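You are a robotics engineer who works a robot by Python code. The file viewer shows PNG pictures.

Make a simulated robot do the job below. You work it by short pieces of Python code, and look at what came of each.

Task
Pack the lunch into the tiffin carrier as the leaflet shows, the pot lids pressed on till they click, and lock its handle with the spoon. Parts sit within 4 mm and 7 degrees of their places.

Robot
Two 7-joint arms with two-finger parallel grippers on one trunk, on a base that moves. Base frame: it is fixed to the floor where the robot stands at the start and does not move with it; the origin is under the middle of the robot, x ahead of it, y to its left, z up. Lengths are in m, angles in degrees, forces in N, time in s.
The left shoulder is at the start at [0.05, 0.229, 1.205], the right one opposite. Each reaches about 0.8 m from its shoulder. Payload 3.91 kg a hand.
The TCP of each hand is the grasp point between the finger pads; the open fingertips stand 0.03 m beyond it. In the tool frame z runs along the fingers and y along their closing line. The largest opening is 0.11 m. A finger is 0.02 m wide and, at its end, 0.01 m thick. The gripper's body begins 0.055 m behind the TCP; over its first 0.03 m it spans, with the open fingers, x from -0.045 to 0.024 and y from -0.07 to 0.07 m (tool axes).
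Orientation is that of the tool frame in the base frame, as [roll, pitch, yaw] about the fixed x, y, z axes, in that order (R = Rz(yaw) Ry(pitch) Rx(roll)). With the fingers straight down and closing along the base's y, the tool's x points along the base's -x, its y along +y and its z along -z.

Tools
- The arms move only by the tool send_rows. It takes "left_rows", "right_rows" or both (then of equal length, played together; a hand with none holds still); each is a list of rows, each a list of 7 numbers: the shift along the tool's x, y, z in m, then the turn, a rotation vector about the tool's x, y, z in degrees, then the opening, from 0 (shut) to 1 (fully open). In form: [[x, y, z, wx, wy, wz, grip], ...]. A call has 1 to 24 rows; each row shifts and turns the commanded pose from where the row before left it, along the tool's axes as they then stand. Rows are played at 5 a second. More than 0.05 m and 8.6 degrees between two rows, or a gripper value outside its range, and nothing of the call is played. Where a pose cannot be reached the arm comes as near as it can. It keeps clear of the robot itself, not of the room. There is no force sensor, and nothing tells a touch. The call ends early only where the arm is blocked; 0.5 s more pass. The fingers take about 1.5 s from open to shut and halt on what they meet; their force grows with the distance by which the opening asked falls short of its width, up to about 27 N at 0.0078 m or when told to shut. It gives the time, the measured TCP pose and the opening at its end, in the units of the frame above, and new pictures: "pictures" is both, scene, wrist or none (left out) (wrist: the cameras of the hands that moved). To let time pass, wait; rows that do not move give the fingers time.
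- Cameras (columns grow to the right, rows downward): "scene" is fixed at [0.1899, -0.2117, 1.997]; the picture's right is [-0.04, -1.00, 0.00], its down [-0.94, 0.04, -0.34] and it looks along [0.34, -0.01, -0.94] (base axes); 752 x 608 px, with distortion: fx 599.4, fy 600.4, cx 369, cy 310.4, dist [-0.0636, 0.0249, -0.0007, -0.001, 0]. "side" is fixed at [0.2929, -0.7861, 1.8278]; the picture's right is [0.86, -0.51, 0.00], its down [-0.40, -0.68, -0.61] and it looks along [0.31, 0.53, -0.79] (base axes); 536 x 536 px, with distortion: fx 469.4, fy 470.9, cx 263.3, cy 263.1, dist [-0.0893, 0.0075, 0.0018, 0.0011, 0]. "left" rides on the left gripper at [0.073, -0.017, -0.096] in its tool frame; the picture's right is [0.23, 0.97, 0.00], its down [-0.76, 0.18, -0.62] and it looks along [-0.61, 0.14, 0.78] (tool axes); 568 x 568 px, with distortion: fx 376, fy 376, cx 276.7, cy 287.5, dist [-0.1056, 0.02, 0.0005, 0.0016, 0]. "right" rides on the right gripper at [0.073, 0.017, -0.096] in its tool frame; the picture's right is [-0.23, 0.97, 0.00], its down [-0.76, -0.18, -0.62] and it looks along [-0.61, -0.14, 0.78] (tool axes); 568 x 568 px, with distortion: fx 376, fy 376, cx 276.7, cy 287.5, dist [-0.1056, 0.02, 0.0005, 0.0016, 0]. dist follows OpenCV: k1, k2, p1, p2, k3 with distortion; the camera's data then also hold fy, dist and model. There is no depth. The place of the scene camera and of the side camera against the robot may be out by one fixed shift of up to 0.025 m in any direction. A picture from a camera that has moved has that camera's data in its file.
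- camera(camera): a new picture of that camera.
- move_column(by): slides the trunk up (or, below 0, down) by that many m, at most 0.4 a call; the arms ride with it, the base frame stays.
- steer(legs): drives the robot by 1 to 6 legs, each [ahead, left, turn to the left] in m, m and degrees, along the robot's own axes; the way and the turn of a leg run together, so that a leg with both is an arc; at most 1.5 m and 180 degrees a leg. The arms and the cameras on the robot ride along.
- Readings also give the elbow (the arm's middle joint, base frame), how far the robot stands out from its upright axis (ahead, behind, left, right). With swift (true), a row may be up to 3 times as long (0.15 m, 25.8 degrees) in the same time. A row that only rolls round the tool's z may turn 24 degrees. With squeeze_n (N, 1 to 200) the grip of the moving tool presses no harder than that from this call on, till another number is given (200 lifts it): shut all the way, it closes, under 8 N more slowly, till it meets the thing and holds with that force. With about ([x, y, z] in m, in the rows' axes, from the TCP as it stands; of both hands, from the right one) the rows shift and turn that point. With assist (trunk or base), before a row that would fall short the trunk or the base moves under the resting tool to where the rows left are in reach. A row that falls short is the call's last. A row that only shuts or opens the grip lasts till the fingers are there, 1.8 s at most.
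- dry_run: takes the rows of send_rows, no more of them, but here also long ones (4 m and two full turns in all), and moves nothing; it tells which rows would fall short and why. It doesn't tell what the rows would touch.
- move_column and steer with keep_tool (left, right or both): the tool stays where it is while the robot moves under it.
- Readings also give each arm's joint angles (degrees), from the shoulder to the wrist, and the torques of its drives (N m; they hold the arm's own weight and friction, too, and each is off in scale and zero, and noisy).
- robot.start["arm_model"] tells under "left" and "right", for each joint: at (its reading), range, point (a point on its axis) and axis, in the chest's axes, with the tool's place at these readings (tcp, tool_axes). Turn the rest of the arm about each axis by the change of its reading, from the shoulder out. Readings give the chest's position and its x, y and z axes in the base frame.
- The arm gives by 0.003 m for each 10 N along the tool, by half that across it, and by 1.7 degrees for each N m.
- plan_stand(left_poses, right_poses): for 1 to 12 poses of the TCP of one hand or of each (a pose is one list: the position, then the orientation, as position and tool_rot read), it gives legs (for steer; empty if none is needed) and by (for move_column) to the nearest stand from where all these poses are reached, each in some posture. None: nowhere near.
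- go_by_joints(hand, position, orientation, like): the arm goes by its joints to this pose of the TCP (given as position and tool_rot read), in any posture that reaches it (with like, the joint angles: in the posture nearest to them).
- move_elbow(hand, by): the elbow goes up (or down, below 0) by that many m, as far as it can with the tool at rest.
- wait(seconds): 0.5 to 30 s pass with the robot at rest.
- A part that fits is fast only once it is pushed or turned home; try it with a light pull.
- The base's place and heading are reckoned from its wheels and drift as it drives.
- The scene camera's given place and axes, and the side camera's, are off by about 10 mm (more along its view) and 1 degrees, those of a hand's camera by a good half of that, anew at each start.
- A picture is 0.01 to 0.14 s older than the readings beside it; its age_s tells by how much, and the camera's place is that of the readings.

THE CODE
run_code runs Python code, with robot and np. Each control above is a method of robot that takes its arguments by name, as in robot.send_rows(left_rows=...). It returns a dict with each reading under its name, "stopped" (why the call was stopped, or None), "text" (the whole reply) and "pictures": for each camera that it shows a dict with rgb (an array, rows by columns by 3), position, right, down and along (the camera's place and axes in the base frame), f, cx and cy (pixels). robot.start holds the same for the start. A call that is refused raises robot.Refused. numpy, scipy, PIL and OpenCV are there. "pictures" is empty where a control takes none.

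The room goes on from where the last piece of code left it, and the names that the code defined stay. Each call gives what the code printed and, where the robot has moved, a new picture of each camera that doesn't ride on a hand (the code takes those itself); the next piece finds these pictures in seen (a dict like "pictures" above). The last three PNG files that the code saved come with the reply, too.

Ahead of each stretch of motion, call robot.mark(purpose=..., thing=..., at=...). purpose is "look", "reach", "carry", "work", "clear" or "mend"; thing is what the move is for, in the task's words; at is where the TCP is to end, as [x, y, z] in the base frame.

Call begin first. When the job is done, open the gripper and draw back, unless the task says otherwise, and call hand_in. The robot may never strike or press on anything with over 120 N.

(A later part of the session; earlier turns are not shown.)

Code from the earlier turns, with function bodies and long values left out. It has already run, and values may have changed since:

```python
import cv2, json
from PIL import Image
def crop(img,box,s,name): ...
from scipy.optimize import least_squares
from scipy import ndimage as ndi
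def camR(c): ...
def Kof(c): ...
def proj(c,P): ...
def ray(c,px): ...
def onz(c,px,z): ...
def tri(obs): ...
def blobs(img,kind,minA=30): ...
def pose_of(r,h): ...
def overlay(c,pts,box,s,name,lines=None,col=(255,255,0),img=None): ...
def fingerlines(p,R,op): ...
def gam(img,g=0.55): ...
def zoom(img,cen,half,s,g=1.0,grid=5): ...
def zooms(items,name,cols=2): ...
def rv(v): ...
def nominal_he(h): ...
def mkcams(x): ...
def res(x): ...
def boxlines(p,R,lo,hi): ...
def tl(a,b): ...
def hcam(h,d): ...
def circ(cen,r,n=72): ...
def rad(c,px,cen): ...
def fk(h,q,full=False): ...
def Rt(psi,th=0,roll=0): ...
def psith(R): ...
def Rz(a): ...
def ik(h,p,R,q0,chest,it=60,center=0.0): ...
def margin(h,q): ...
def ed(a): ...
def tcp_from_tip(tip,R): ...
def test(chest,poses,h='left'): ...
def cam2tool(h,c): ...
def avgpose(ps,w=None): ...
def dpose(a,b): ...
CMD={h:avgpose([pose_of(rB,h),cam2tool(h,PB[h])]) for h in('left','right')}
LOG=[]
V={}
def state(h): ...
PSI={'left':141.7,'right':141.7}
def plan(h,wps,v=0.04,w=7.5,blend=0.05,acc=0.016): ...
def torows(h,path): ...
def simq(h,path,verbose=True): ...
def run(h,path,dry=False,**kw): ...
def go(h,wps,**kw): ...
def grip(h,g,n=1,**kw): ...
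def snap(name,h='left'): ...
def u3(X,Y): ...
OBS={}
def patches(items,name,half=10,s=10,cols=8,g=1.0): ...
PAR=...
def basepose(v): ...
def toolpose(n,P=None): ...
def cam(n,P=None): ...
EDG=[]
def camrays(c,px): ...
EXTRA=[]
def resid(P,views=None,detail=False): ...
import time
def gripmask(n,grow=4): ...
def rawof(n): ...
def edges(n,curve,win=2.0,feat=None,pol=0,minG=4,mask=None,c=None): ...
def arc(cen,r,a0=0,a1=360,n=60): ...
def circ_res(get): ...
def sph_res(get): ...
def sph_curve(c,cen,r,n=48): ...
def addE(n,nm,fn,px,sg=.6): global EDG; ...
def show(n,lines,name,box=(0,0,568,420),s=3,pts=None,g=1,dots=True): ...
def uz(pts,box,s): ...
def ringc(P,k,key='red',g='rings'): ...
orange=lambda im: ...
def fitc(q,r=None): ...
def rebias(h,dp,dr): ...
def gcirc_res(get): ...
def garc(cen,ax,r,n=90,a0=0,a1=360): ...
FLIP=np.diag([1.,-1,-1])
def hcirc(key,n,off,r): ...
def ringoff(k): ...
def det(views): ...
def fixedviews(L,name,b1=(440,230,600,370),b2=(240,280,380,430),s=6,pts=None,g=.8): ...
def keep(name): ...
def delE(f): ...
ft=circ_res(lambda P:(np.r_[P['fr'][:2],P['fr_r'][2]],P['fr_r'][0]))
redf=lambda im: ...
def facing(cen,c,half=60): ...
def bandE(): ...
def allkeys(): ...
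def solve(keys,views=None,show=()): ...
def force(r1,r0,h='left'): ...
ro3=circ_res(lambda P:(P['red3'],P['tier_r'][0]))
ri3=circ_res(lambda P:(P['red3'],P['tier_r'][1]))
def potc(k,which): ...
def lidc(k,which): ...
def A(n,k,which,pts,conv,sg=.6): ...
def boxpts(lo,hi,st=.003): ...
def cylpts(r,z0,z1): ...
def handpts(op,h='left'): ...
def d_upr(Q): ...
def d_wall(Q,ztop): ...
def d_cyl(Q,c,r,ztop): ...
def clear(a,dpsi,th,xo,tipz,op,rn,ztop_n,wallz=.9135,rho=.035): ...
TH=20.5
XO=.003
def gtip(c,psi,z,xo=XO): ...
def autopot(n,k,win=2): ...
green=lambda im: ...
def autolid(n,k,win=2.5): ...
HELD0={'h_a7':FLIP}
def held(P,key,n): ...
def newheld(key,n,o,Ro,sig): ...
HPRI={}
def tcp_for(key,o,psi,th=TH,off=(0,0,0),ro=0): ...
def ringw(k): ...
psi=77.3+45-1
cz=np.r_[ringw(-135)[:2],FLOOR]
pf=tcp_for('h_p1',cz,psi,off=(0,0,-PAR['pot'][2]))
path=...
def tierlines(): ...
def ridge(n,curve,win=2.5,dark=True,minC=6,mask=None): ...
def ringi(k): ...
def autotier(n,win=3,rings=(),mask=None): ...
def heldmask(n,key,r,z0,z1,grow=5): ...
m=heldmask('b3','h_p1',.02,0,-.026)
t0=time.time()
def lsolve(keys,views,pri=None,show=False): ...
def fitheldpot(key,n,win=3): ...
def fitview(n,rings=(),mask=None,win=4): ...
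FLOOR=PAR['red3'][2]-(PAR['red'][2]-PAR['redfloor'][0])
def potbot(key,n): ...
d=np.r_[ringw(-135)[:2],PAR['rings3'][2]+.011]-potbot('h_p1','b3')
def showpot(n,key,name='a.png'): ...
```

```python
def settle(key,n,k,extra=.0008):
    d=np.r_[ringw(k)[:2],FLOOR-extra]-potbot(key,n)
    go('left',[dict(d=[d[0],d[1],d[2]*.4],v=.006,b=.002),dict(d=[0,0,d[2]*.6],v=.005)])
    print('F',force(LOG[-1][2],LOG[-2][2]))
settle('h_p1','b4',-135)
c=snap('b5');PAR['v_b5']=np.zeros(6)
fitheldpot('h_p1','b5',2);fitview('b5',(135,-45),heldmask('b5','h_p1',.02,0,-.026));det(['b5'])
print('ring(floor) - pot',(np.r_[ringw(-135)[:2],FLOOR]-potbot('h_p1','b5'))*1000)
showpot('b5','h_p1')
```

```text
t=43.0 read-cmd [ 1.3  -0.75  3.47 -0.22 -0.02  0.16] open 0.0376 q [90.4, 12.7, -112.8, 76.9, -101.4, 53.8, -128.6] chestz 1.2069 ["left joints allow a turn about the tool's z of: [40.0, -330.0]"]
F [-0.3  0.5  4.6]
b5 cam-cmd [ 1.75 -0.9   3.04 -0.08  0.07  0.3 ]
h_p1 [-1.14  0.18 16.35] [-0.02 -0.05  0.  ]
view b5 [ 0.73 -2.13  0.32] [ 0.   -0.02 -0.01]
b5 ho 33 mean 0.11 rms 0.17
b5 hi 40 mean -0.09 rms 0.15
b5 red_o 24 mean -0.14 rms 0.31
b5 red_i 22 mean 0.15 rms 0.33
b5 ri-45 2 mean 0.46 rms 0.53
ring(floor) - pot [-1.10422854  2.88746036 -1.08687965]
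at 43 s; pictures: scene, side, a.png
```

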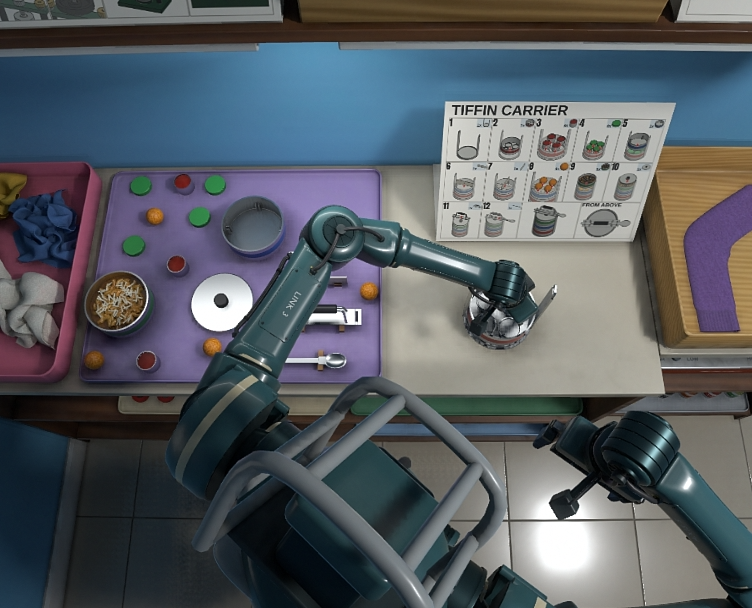

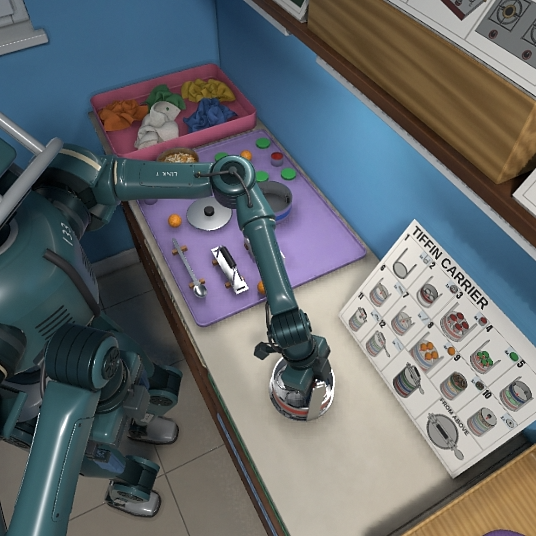

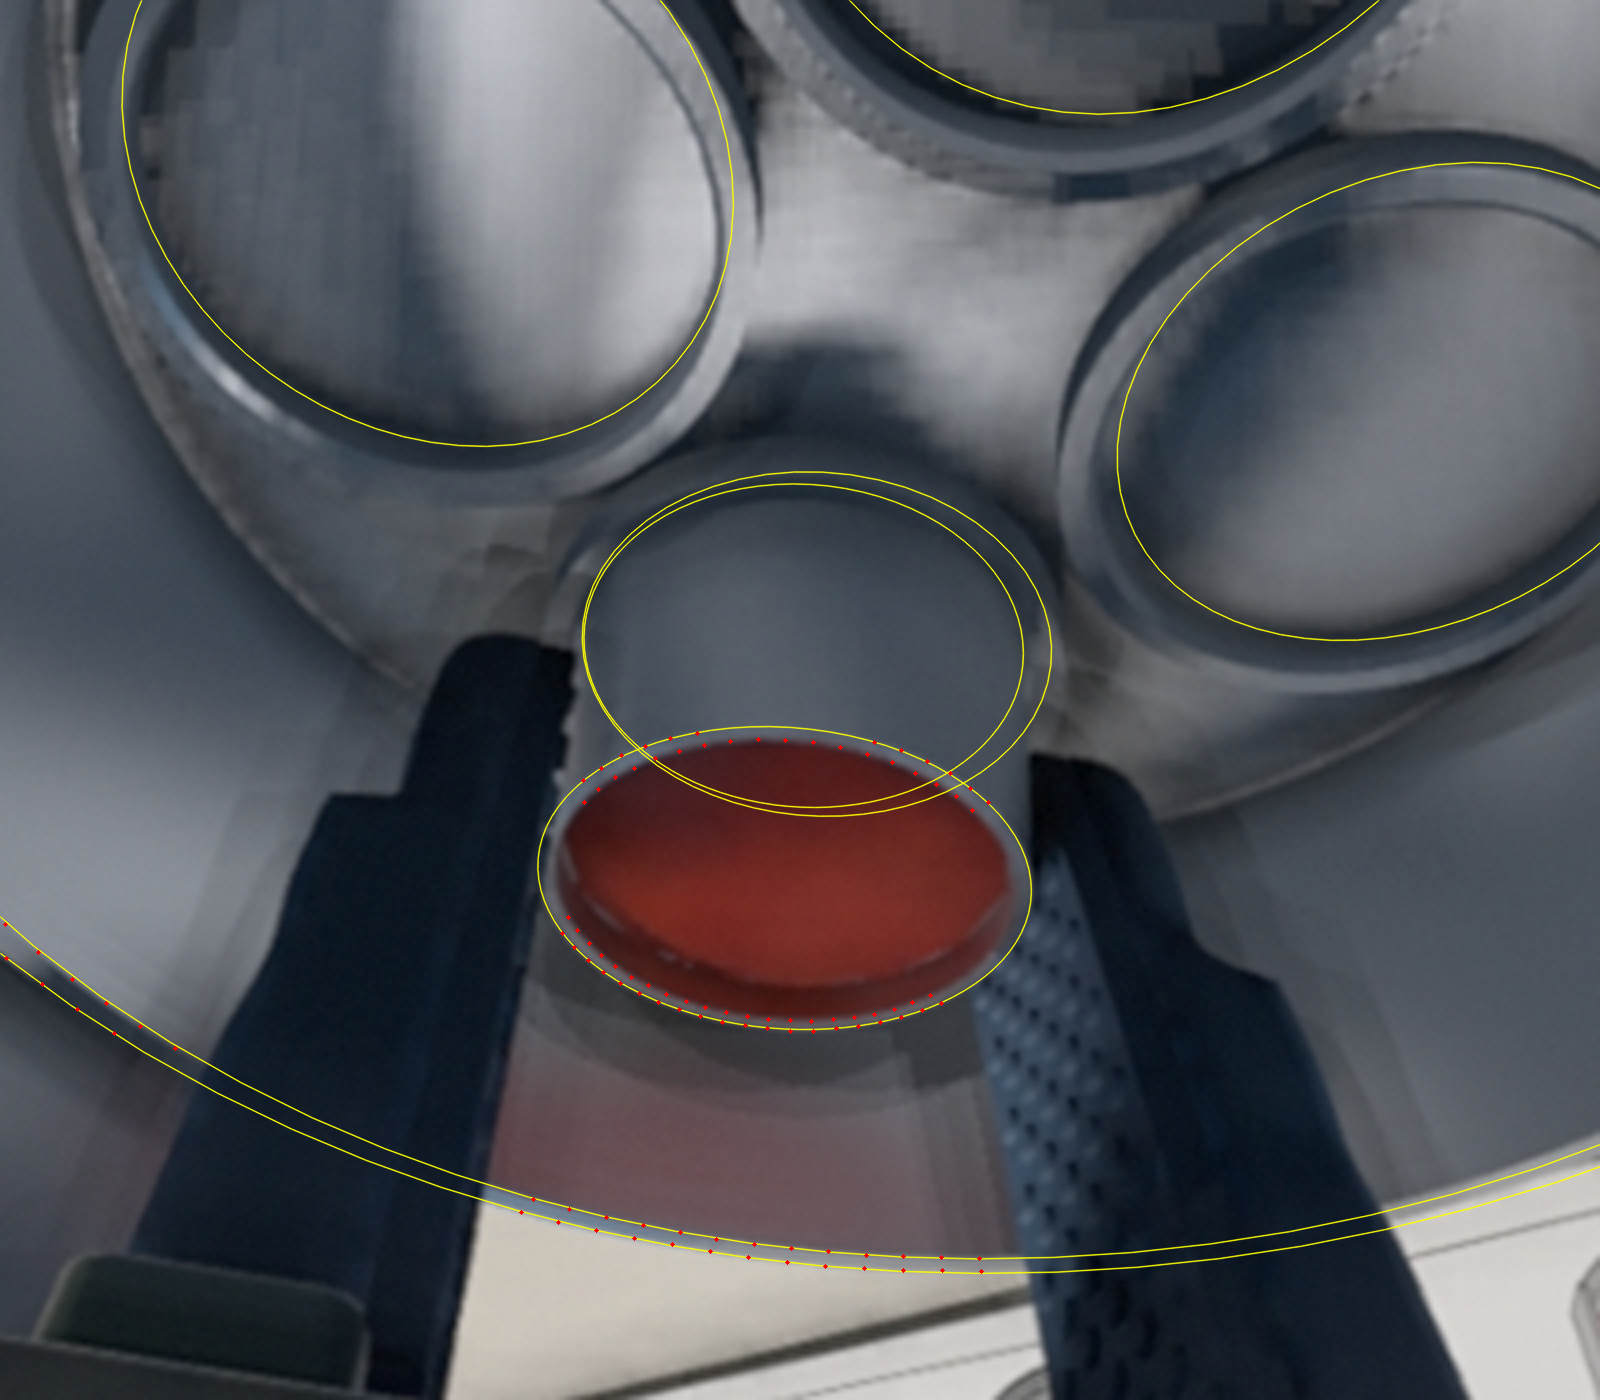

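```python
PAR['v_b5']=np.zeros(6);delE(lambda n,nm:n=='b5' and not nm.startswith('h'))
addE('b5','ri135',circ_res(ringi(135)),uz([(610,5),(680,90),(715,180),(718,260),(690,345)],(90,30),4),1.0)
addE('b5','ri-45',circ_res(ringi(-45)),uz([(1350,208),(1430,201),(1520,212),(1590,240)],(90,30),4),1.0)
lsolve(['v_b5'],['b5'],show=True)
m=heldmask('b5','h_p1',.02,0,-.026)
for w in(3,1.5): autotier('b5',w,(135,-45),m);lsolve(['v_b5'],['b5'],show=True)
det(['b5']);print('ring(floor) - pot',(np.r_[ringw(-135)[:2],FLOOR]-potbot('h_p1','b5'))*1000)
c=cam('b5')
a=overlay(c,None,(60,60,510,380),4,None,tierlines()[:2]+[arc(*ringi(k)(PAR)) for k in(45,135,-135,-45)],img=gam(c['rgb'],.7));Image.fromarray(a).save('a.png')
crop(gam(c['rgb'],.6),(200,110,390,240),8,'b.png')
```

```text
v_b5 [-0.28  0.42  0.36  0.    0.09  0.23] +- [0.27 0.3  0.66 1.2  1.2  1.19]
v_b5 [-0.53  0.48  0.35 -1.29 -0.21  0.03] +- [0.17 0.12 0.09 1.47 1.17 1.13]
v_b5 [-0.56  0.46  0.2  -0.2   0.25  0.04] +- [0.17 0.12 0.08 1.12 1.16 1.12]
b5 ho 33 mean 0.11 rms 0.17
b5 hi 40 mean -0.09 rms 0.15
b5 red_o 6 mean -0.12 rms 0.43
b5 red_i 19 mean 0.06 rms 0.24
b5 ri135 9 mean -0.14 rms 0.41
b5 ri-45 5 mean -0.13 rms 0.45
ring(floor) - pot [ 0.21204784  0.31394837 -0.96210075]
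at 43 s; pictures: a.png, b.png
```

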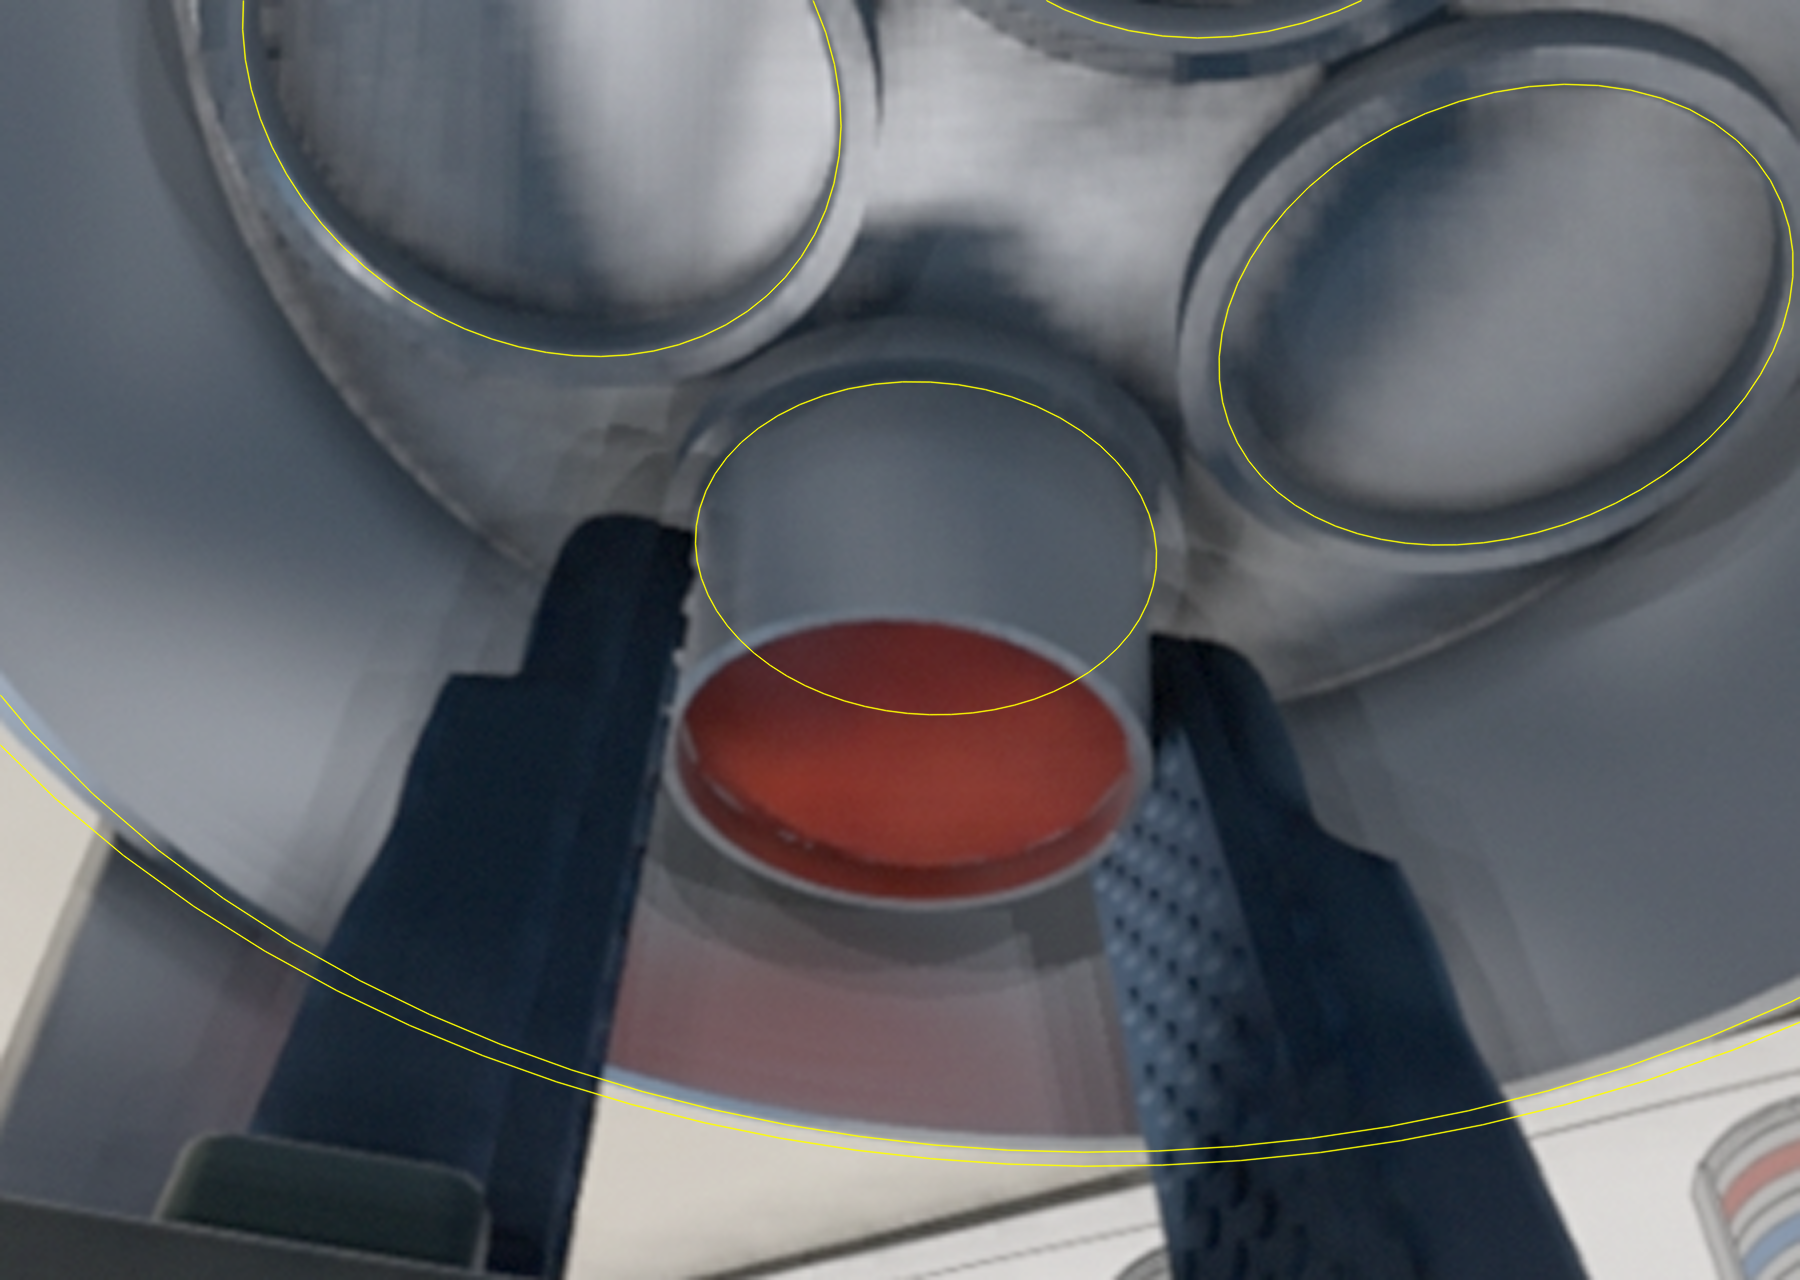

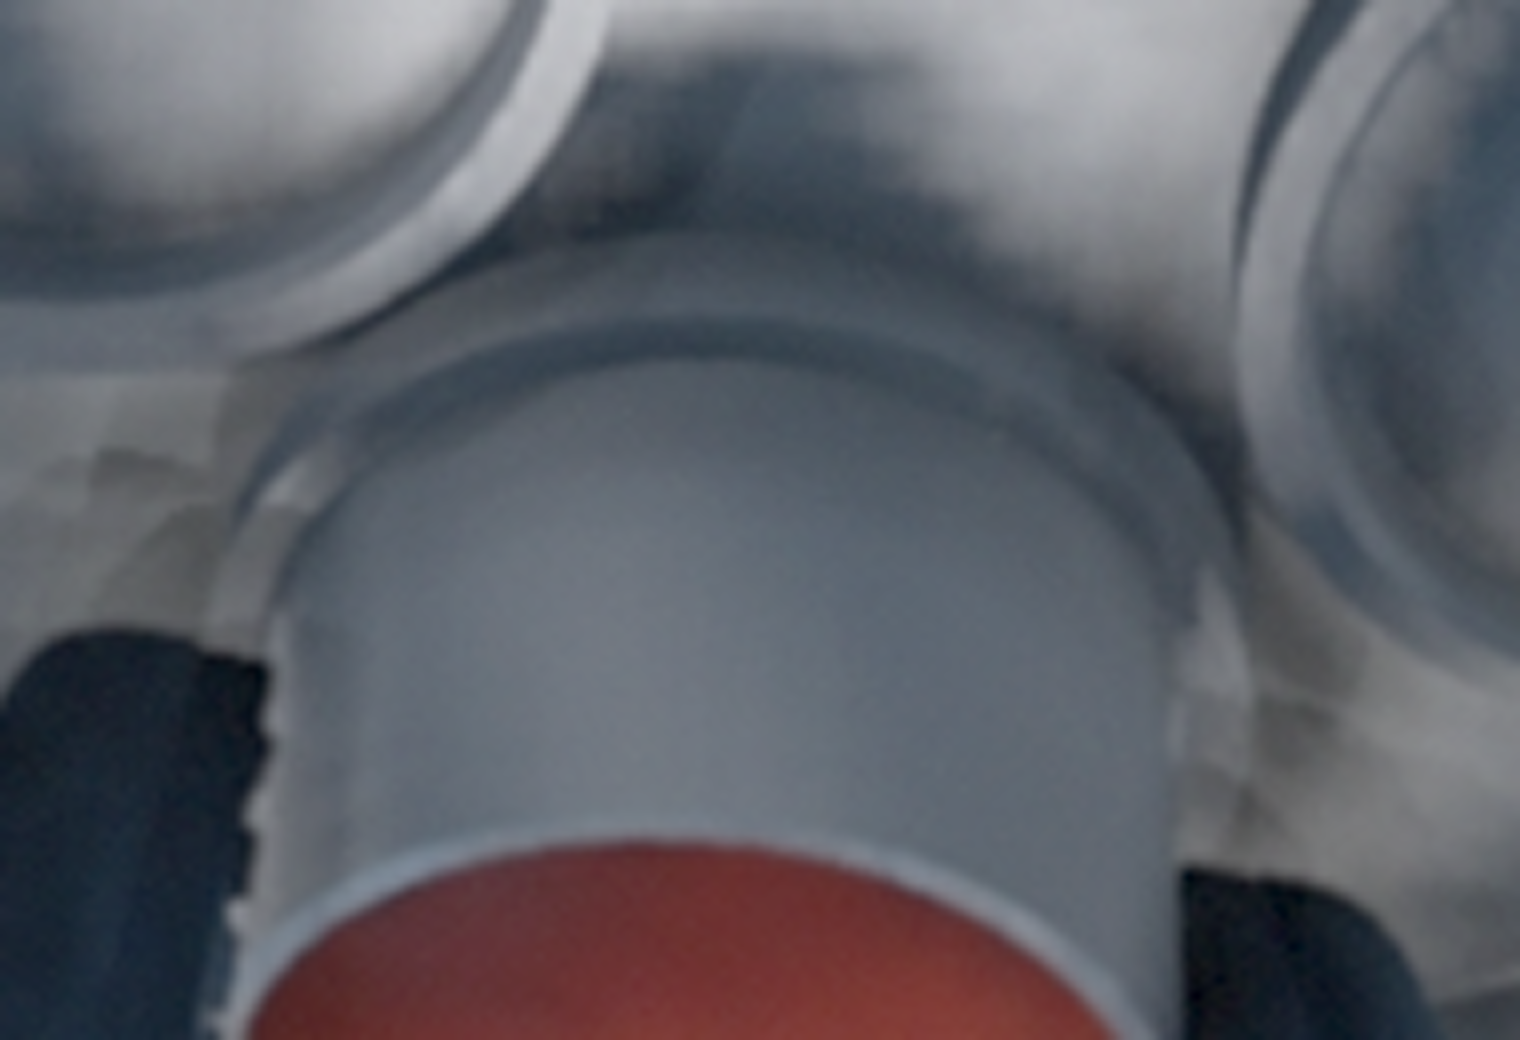

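```python
addE('b5','red_i',ri3,uz([(0,676),(100,790),(610,1066),(800,1110),(1000,1133),(1140,1136),(1505,1083),(1650,1040),(1795,980)],(60,60),4))
addE('b5','red_o',ro3,uz([(0,708),(610,1080),(800,1124),(1000,1147),(1140,1150),(1512,1101),(1795,1000)],(60,60),4))
lsolve(['v_b5'],['b5'],show=True)
autotier('b5',1.5,(135,-45),m);lsolve(['v_b5'],['b5'],show=True)
det(['b5']);print('ring(floor) - pot',(np.r_[ringw(-135)[:2],FLOOR]-potbot('h_p1','b5'))*1000, held(PAR,'h_p1','b5')[0])
c=cam('b5');FLr=[arc(np.r_[PAR['red3'][:2],FLOOR],PAR['tier_r'][1])]
a=overlay(c,None,(60,60,510,380),4,None,tierlines()[:2]+FLr+[arc(*ringi(k)(PAR)) for k in(45,135,-135,-45)]+[arc(np.r_[ringw(k)[:2],FLOOR],.0205) for k in(135,-45)],img=gam(c['rgb'],.7));Image.fromarray(a).save('a.png')
```

```text
v_b5 [-0.76  0.97  1.8  -0.74 -0.37 -0.38] +- [0.18 0.13 0.1  1.27 1.2  1.17]
v_b5 [-0.63  0.9   1.66 -0.66 -0.09 -0.32] +- [0.12 0.12 0.06 1.17 1.12 1.16]
b5 ho 33 mean 0.11 rms 0.17
b5 hi 40 mean -0.09 rms 0.15
b5 red_o 38 mean -0.09 rms 0.25
b5 red_i 45 mean 0.05 rms 0.16
b5 ri135 10 mean -0.28 rms 0.6
b5 ri-45 6 mean -0.1 rms 0.66
ring(floor) - pot [ 0.27115473 -0.11346069 -2.42730344] [ 0.58557577 -0.5105337   0.89695161]
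at 43 s; pictures: a.png
```

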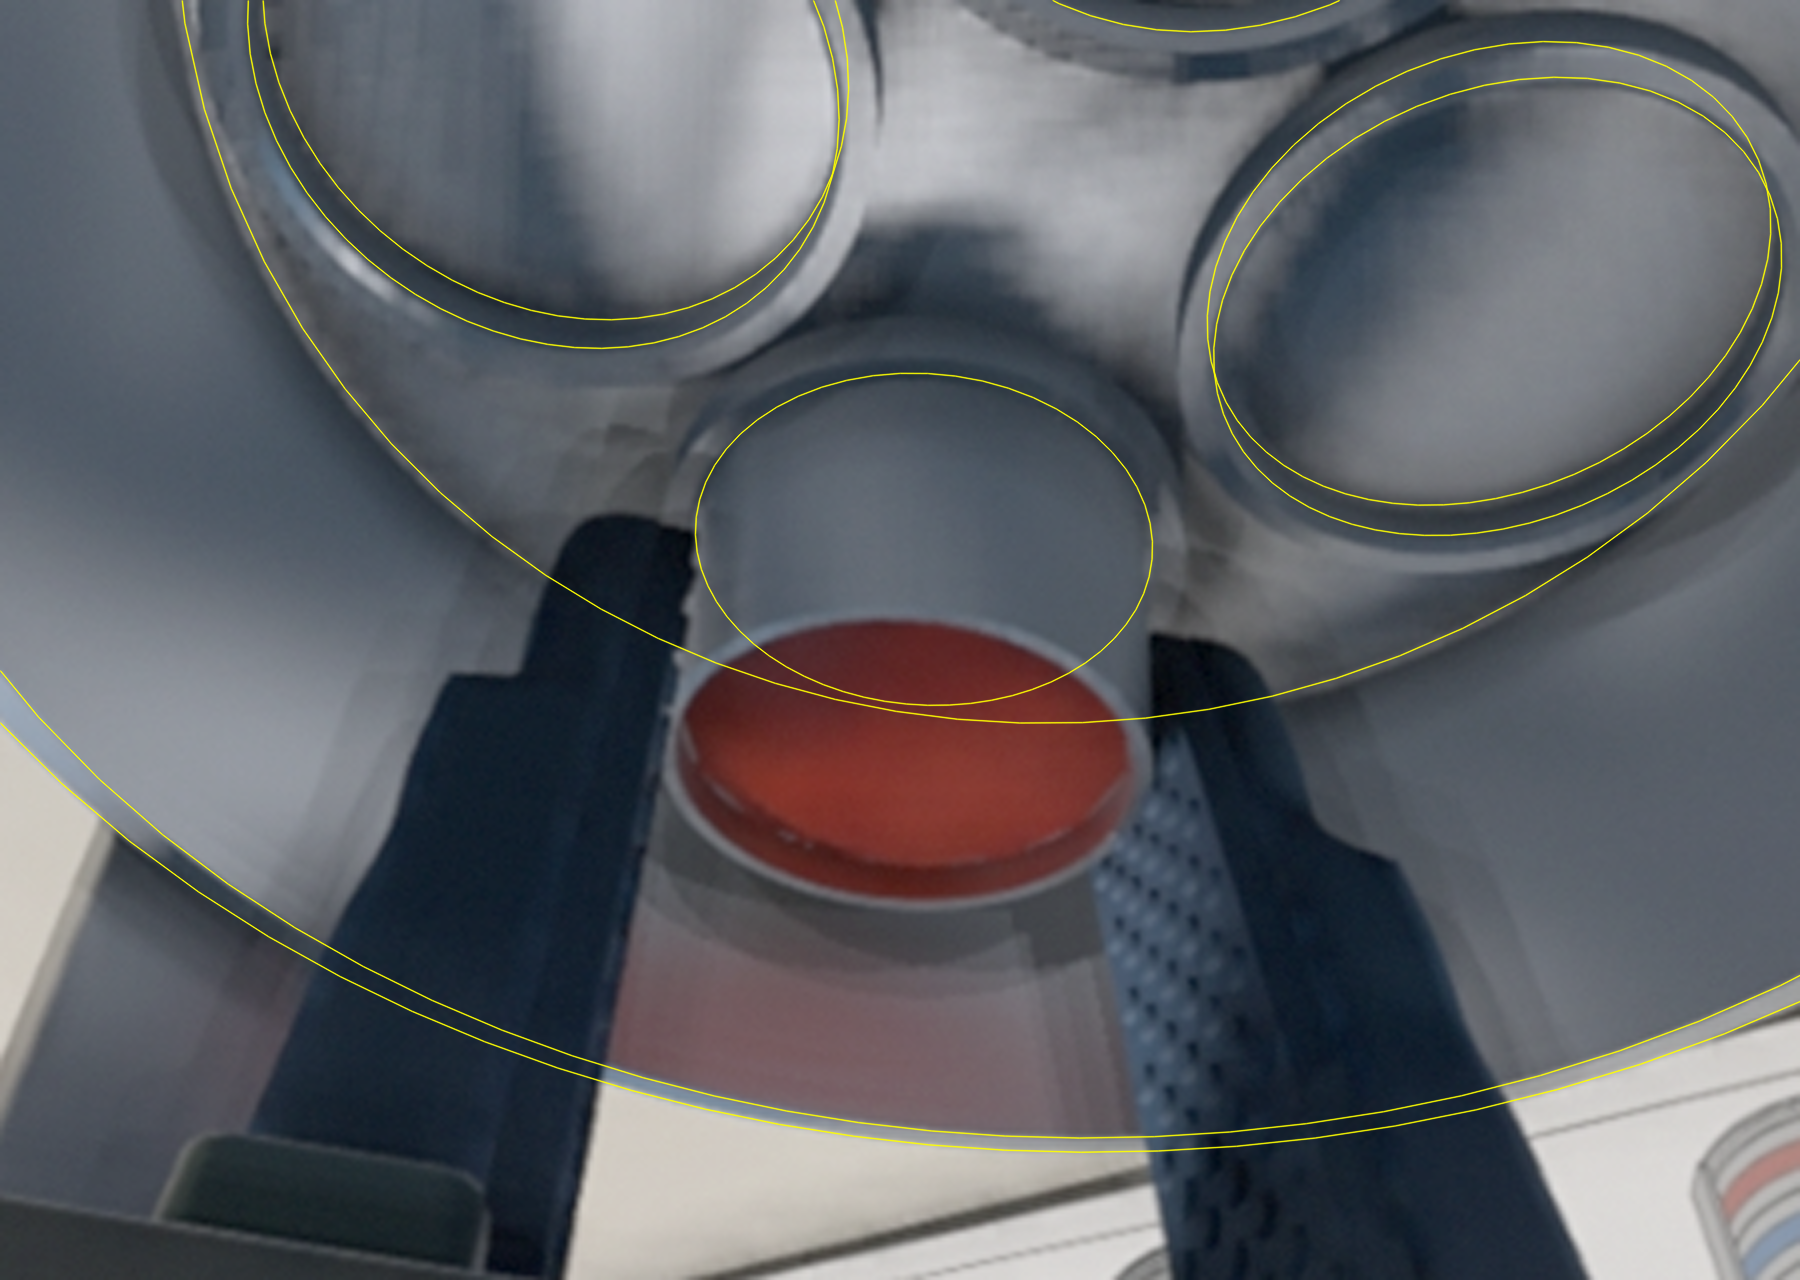

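```python
robot.mark(purpose='clear',thing='chutney pot',at=list(map(float,CMD['left'][0]*[1,1,0]+[0,0,1.11])))
grip('left',.0445)
c=snap('b6');PAR['v_b6']=np.zeros(6)
def fitview(n,rings=(),mask=None,win=5):
    """multi-start fit of the hand's pose on the tier's rim: best summed edge strength"""
    PAR.setdefault('v_'+n,np.zeros(6));img=cv2.GaussianBlur(rawof(n).astype(np.float32),(0,0),.8)
    G=np.sqrt(np.sqrt((cv2.Sobel(img,-1,1,0)**2+cv2.Sobel(img,-1,0,1)**2).sum(2)));bad=gripmask(n,7)|(mask if mask is not None else False)
    PAR['v_'+n]=np.zeros(6);c=cam(n);pts=np.vstack([arc(RIM(),r,n=180) for r in PAR['tier_r']]);u=proj(c,pts)
    ok=(((pts-c['position'])@c['R'])[:,2]>0.6*np.linalg.norm(pts-c['position'],axis=1))&np.all((u>10)&(u<557),1);ok[ok]&=~bad[u[ok,1].astype(int),u[ok,0].astype(int)];pts=pts[ok]
    g=np.arange(-2.4,2.41,.4)/1000;best=max(((ndi.map_coordinates(G,proj(c,pts-[x,y,z])[:,::-1].T,order=1).mean()-2e4*(x*x+y*y+z*z),(x,y,z)) for x in g for y in g for z in g))
    PAR['v_'+n][:3]=best[1]
    for w in(1.5,1.25):
        autotier(n,w,rings,mask);lsolve(['v_'+n],[n])
    print('view',n,(PAR['v_'+n][:3]*1000).round(2),np.degrees(PAR['v_'+n][3:]).round(2))
RIM=lambda:PAR['red3']
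fitview('b6',(135,-45),heldmask('b6','h_p1',.02,0,-.026))
def potw(k,i): return lambda P:(P['pw_%d'%k],P['pot'][i])
def fitpotw(k,ns,win=3):
    for it in range(3):
        for n in ns:
            for w,i in(('o',0),('i',1)): addE(n,f'pw{k}{w}',circ_res(potw(k,i)),edges(n,arc(*potw(k,i)(PAR),n=50),win if it==0 else 1.5,*((redf,) if w=='i' else ())))
        lsolve(['pw_%d'%k],ns)
    print('pot',k,PAR['pw_%d'%k].round(4),'off ring',((PAR['pw_%d'%k]-ringw(k))[:2]*1000).round(2))
PAR['pw_-135']=held(PAR,'h_p1','b5')[0];fitpotw(-135,['b6']);det(['b6'])
show('b6',tierlines()[:2]+[arc(*potw(-135,0)(PAR))],'a.png',(60,60,510,380),3,g=.7)
```

```text
t=43.6 read-cmd [ 0.4  -0.45  2.27 -0.13  0.03  0.16] open 0.0443 q [90.1, 12.6, -112.9, 76.8, -101.6, 53.6, -128.5] chestz 1.2067 ["left joints allow a turn about the tool's z of: [40.0, -330.0]"]
b6 cam-cmd [ 2.04 -0.46  1.32 -0.06  0.06  0.15]
view b6 [-0.38  0.39 -0.09] [-0.02 -0.01  0.01]
pot -135 [ 0.5865 -0.5122  0.8954] off ring [ 0.59 -1.45]
b6 red_o 39 mean -0.05 rms 0.22
b6 red_i 48 mean 0.02 rms 0.17
b6 ri135 4 mean 0.05 rms 0.32
b6 ri-45 5 mean -0.49 rms 0.62
b6 pw-135o 29 mean -0.29 rms 0.79
b6 pw-135i 36 mean 0.23 rms 0.66
at 44 s; pictures: scene, side, a.png
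```

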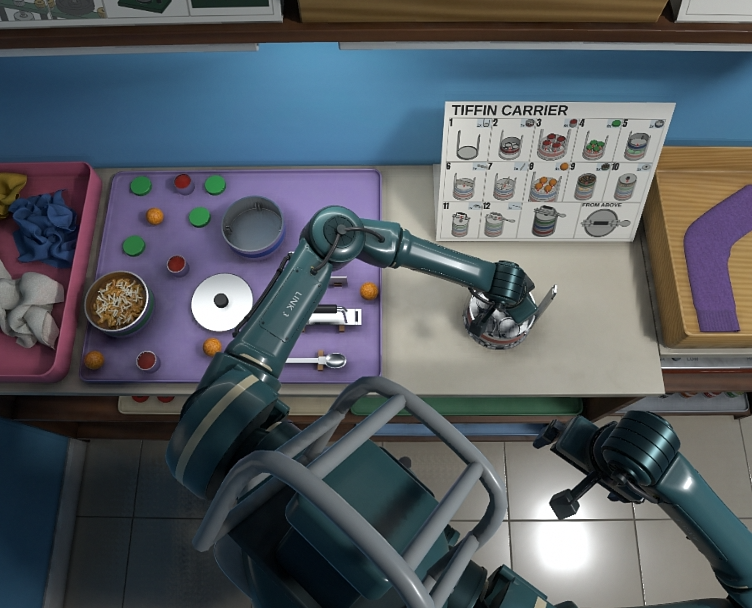

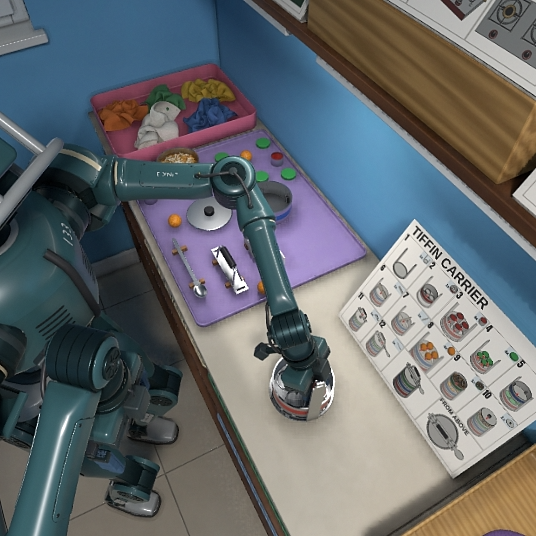

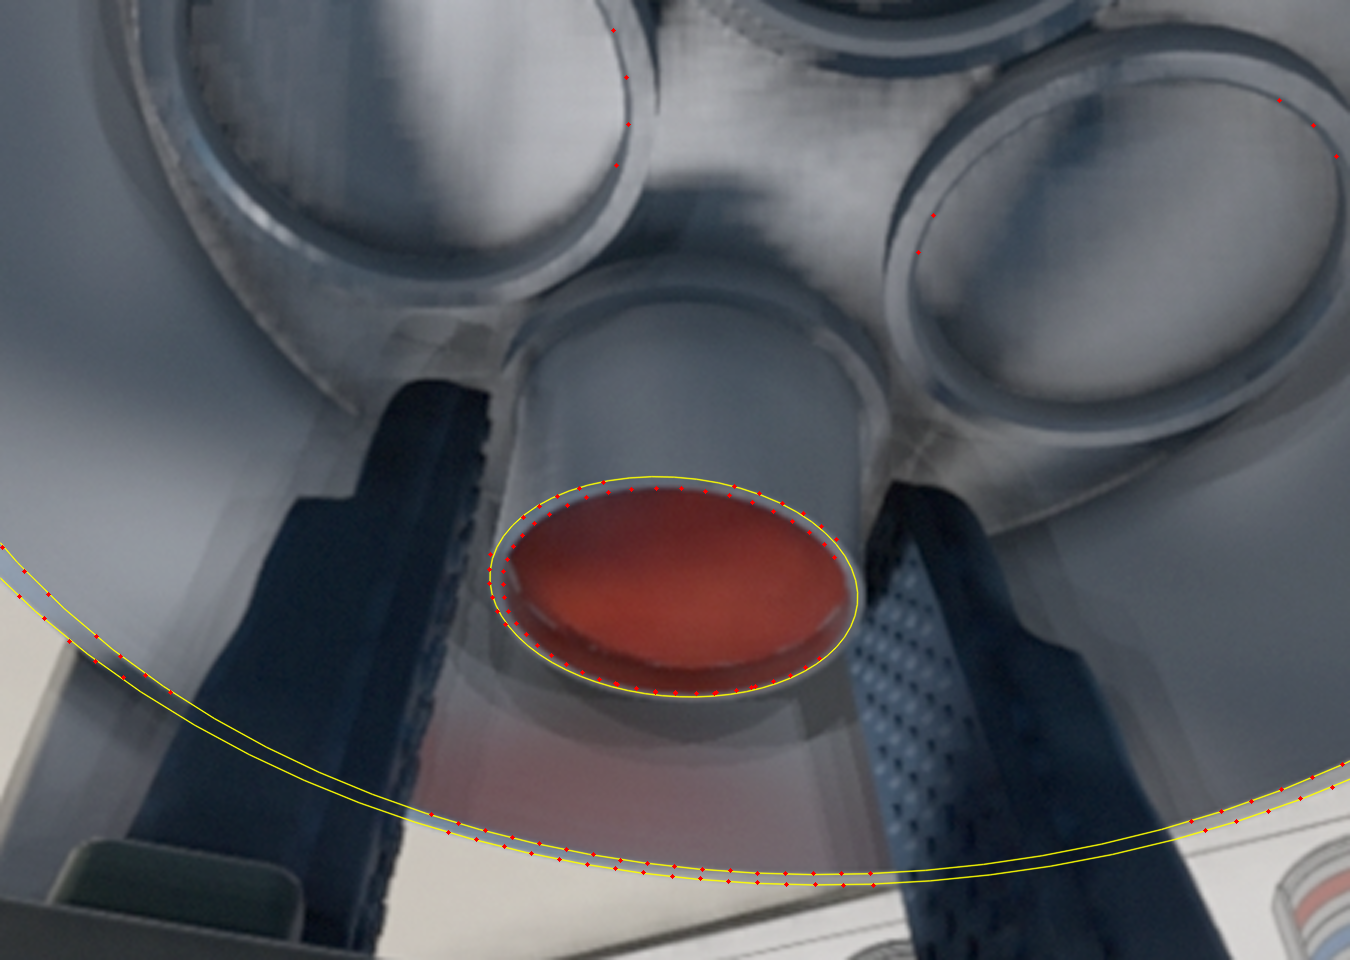

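```python
FLOOR=.8706;POTTOP=.8968
def up_and_go(k,psi,ztip,hov=.035,g=.062,via=None,thing='chutney pot',c=None,th=TH,xo=XO,zup=1.10):
    tip=gtip(PAR['q_'+k] if c is None else c,psi,ztip,xo)
    p0=CMD['left'][0];pe=tcp_from_tip(tip,Rt(psi,th));ps0=PSI['left']
    robot.mark(purpose='reach',thing=thing,at=list(map(float,pe)))
    mid=np.r_[(p0[:2]*.6+pe[:2]*.4) if via is None else via,zup+.005]
    path=plan('left',[dict(p=np.r_[p0[:2],p0[2]+.04],v=.02),dict(p=np.r_[p0[:2],zup],v=.03,b=.018),dict(p=mid,psi=ps0*.6+psi*.4,g=g,b=.08),dict(p=pe+[0,0,hov+.055],psi=psi,th=th,b=.045),dict(p=pe+[0,0,hov],v=.02)],v=.04)
    simq('left',path);return run('left',path)
up_and_go('R1',215,.878)
c=snap('c1');PAR['v_c1']=np.zeros(6)
def locpot(n,k):
    PAR.setdefault('v_'+n,np.zeros(6));q0=PAR['q_'+k].copy();delE(lambda nn,nm:nm in(k+'o',k+'i') and nn==n)
    for w in(5,2,1.5):
        addE(n,k+'i',circ_res(potc(k,'i')),edges(n,arc(*potc(k,'i')(PAR),n=40),w,redf));lsolve(['q_'+k],[n])
    print(k,PAR['q_'+k].round(4),'moved',((PAR['q_'+k]-q0)*1000).round(1));det([n])
locpot('c1','R1')
show('c1',[arc(*potc('R1',w)(PAR)) for w in'oib']+[arc(*lidc(k,'t')(PAR)) for k in('G1','G2','G3')],'a.png',s=2)
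```

```text
rows 28 err 0.0 minmargin [50. 36. 22. 35. 57. 33. 37.] end [ 103.   82. -125.   60.  -95.   60. -124.]
t=47.0 read-cmd [ 2.91 -1.52 -2.97 -0.34 -0.08  0.23] open 0.0601 q [117.8, 57.5, -111.7, 107.8, -94.1, 78.5, -114.6] chestz 1.2068 ["left joints allow a turn about the tool's z of: [50.0, -280.0]"]
t=50.3 read-cmd [-1.29 -0.54  2.7   0.02  0.14  0.13] open 0.0614 q [96.5, 82.7, -116.5, 60.7, -96.9, 60.7, -123.3] chestz 1.2088 ["left joints allow a turn about the tool's z of: [50.0, -290.0]"]
c1 cam-cmd [-0.45 -0.76  1.49 -0.07  0.29  0.18]
R1 [0.8941 0.1752] moved [1.7 1.4]
c1 R1i 39 mean -0.18 rms 0.25
at 50 s; pictures: scene, side, a.png
```

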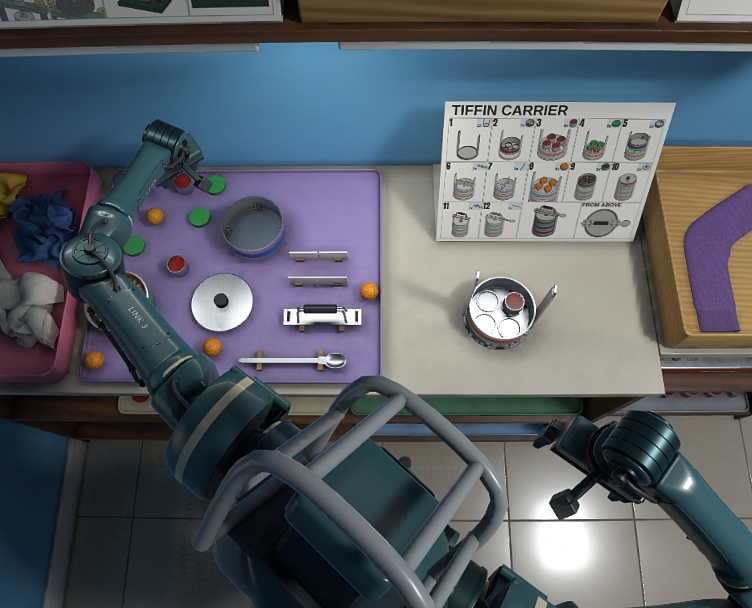

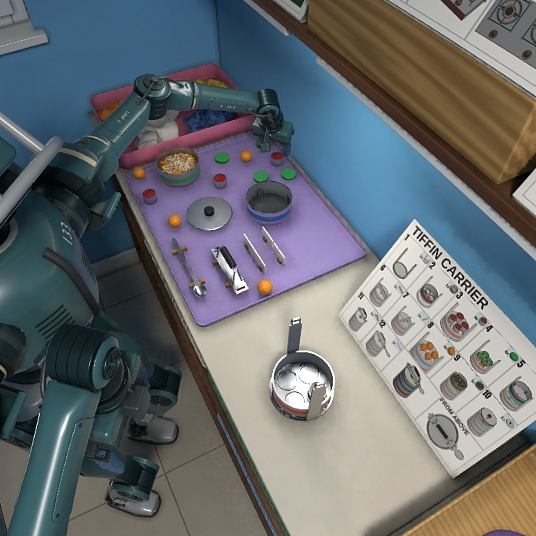

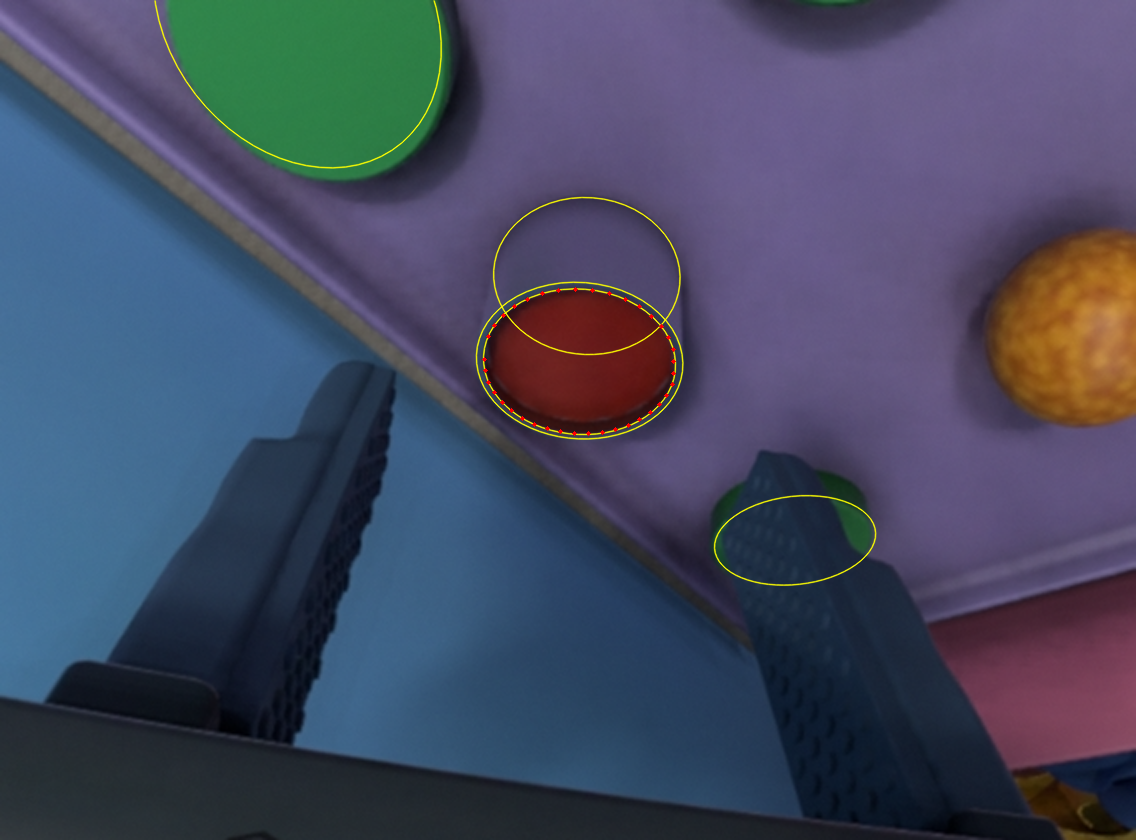

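```python
def off(n): return V[n]['cmd'][0]-toolpose(n)[0]
def pickpot(k,n,key,nn):
    psi=PSI['left'];tip=gtip(PAR['q_'+k],psi,.8785)+off(n)
    go('left',[dict(tip=tip,g=.054,v=.012)]);grip('left',0)
    snap(nn);PAR['v_'+nn]=np.zeros(6)
    newheld(key,nn,potc(k,'o')(PAR)[0],Rz(psi),[.002,.0003,.0005,.004,.004,.001]);HPRI[key][0][1]=.0002;print(PAR[key][:3]*1000)
    fitheldpot(key,nn);det([nn])
def carry_to(pf,psi,thing,zhov,via=None,psimid=None,zup=1.10,lift=.07):
    p0=CMD['left'][0];ps0=PSI['left']
    robot.mark(purpose='carry',thing=thing,at=list(map(float,pf)))
    mid=np.r_[(p0[:2]*.42+pf[:2]*.58) if via is None else via,zup+.01]
    path=plan('left',[dict(d=[0,0,lift],v=.03),dict(p=mid,psi=ps0*.35+psi*.65 if psimid is None else psimid,b=.08),dict(p=np.r_[pf[:2],zup+.005],psi=psi,b=.025),dict(p=np.r_[pf[:2],zhov],v=.03)],v=.047,w=8.3,acc=.02)
    simq('left',path);return run('left',path)
pickpot('R1','c1','h_p2','c2')
psi=77+135+1
pf=tcp_for('h_p2',np.r_[ringw(-45)[:2],FLOOR],psi,off=(0,0,-PAR['pot'][2]))
carry_to(pf,psi,'chutney pot',pf[2]+.095)
c=snap('c3');PAR['v_c3']=np.zeros(6)
def measure(n,key,k,rings,others=()):
    fitheldpot(key,n,2);m=heldmask(n,key,.02,0,-.026)
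    for o in others:
        q=np.vstack([arc(np.r_[ringw(o)[:2],z],.0225,n=30) for z in(FLOOR,POTTOP+.004)]);mm=np.zeros((568,568),np.uint8);cv2.fillConvexPoly(mm,cv2.convexHull(np.round(proj(cam(n),q)).astype(np.int32)),1);m=m|(mm>0)
    fitview(n,rings,m);det([n]);print('ring(floor) - pot',((np.r_[ringw(k)[:2],FLOOR]-potbot(key,n))*1000).round(2));showpot(n,key)
measure('c3','h_p2',-45,(45,135,-45),(-135,))
```

```text
t=51.3 read-cmd [-0.35 -1.13  1.59 -0.06  0.08  0.1 ] open 0.0538 q [89.7, 79.4, -118.0, 56.2, -91.7, 53.9, -123.9] chestz 1.2088 ["left joints allow a turn about the tool's z of: [40.0, -290.0]"]
t=52.4 read-cmd [-0.55 -0.93  1.89  0.02  0.14  0.13] open 0.0377 q [89.7, 79.4, -118.0, 56.2, -91.8, 54.0, -123.9] chestz 1.2088 ["left joints allow a turn about the tool's z of: [40.0, -290.0]"]
c2 cam-cmd [-1.56 -0.04  0.65 -0.09  0.22  0.05]
[-2.01949632 -0.18072027 16.21946591]
h_p2 [-2.19  0.1  17.31] [ 0.55  0.22 -0.01]
c2 ho 19 mean -0.52 rms 0.63
c2 hi 36 mean 0.31 rms 0.64
rows 21 err 0.0 minmargin [57. 26. 30. 41. 56. 16. 48.] end [ 101.    3. -113.   66.  -86.   88.  -48.]
t=57.1 read-cmd [ 1.34  1.57  1.64 -0.11  0.17  0.2 ] open 0.0377 q [95.8, 5.2, -103.5, 66.7, -94.5, 94.0, -47.8] chestz 1.2069 ["left joints allow a turn about the tool's z of: [120.0, -220.0]"]
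c3 cam-cmd [ 0.79  1.2   2.7  -0.2   0.18  0.18]
h_p2 [-1.82  0.2  16.63] [ 0.09  0.19 -0.  ]
view c3 [0.23 0.17 0.16] [ 0. -0. -0.]
c3 ho 33 mean -0.17 rms 0.4
c3 hi 42 mean 0.02 rms 0.21
c3 red_o 53 mean -0.01 rms 0.16
c3 red_i 57 mean 0.0 rms 0.12
c3 ri45 7 mean -0.26 rms 0.32
c3 ri-45 18 mean -0.1 rms 0.3
ring(floor) - pot [ -0.21  -0.98 -97.09]
at 57 s; pictures: scene, side, a.png
```

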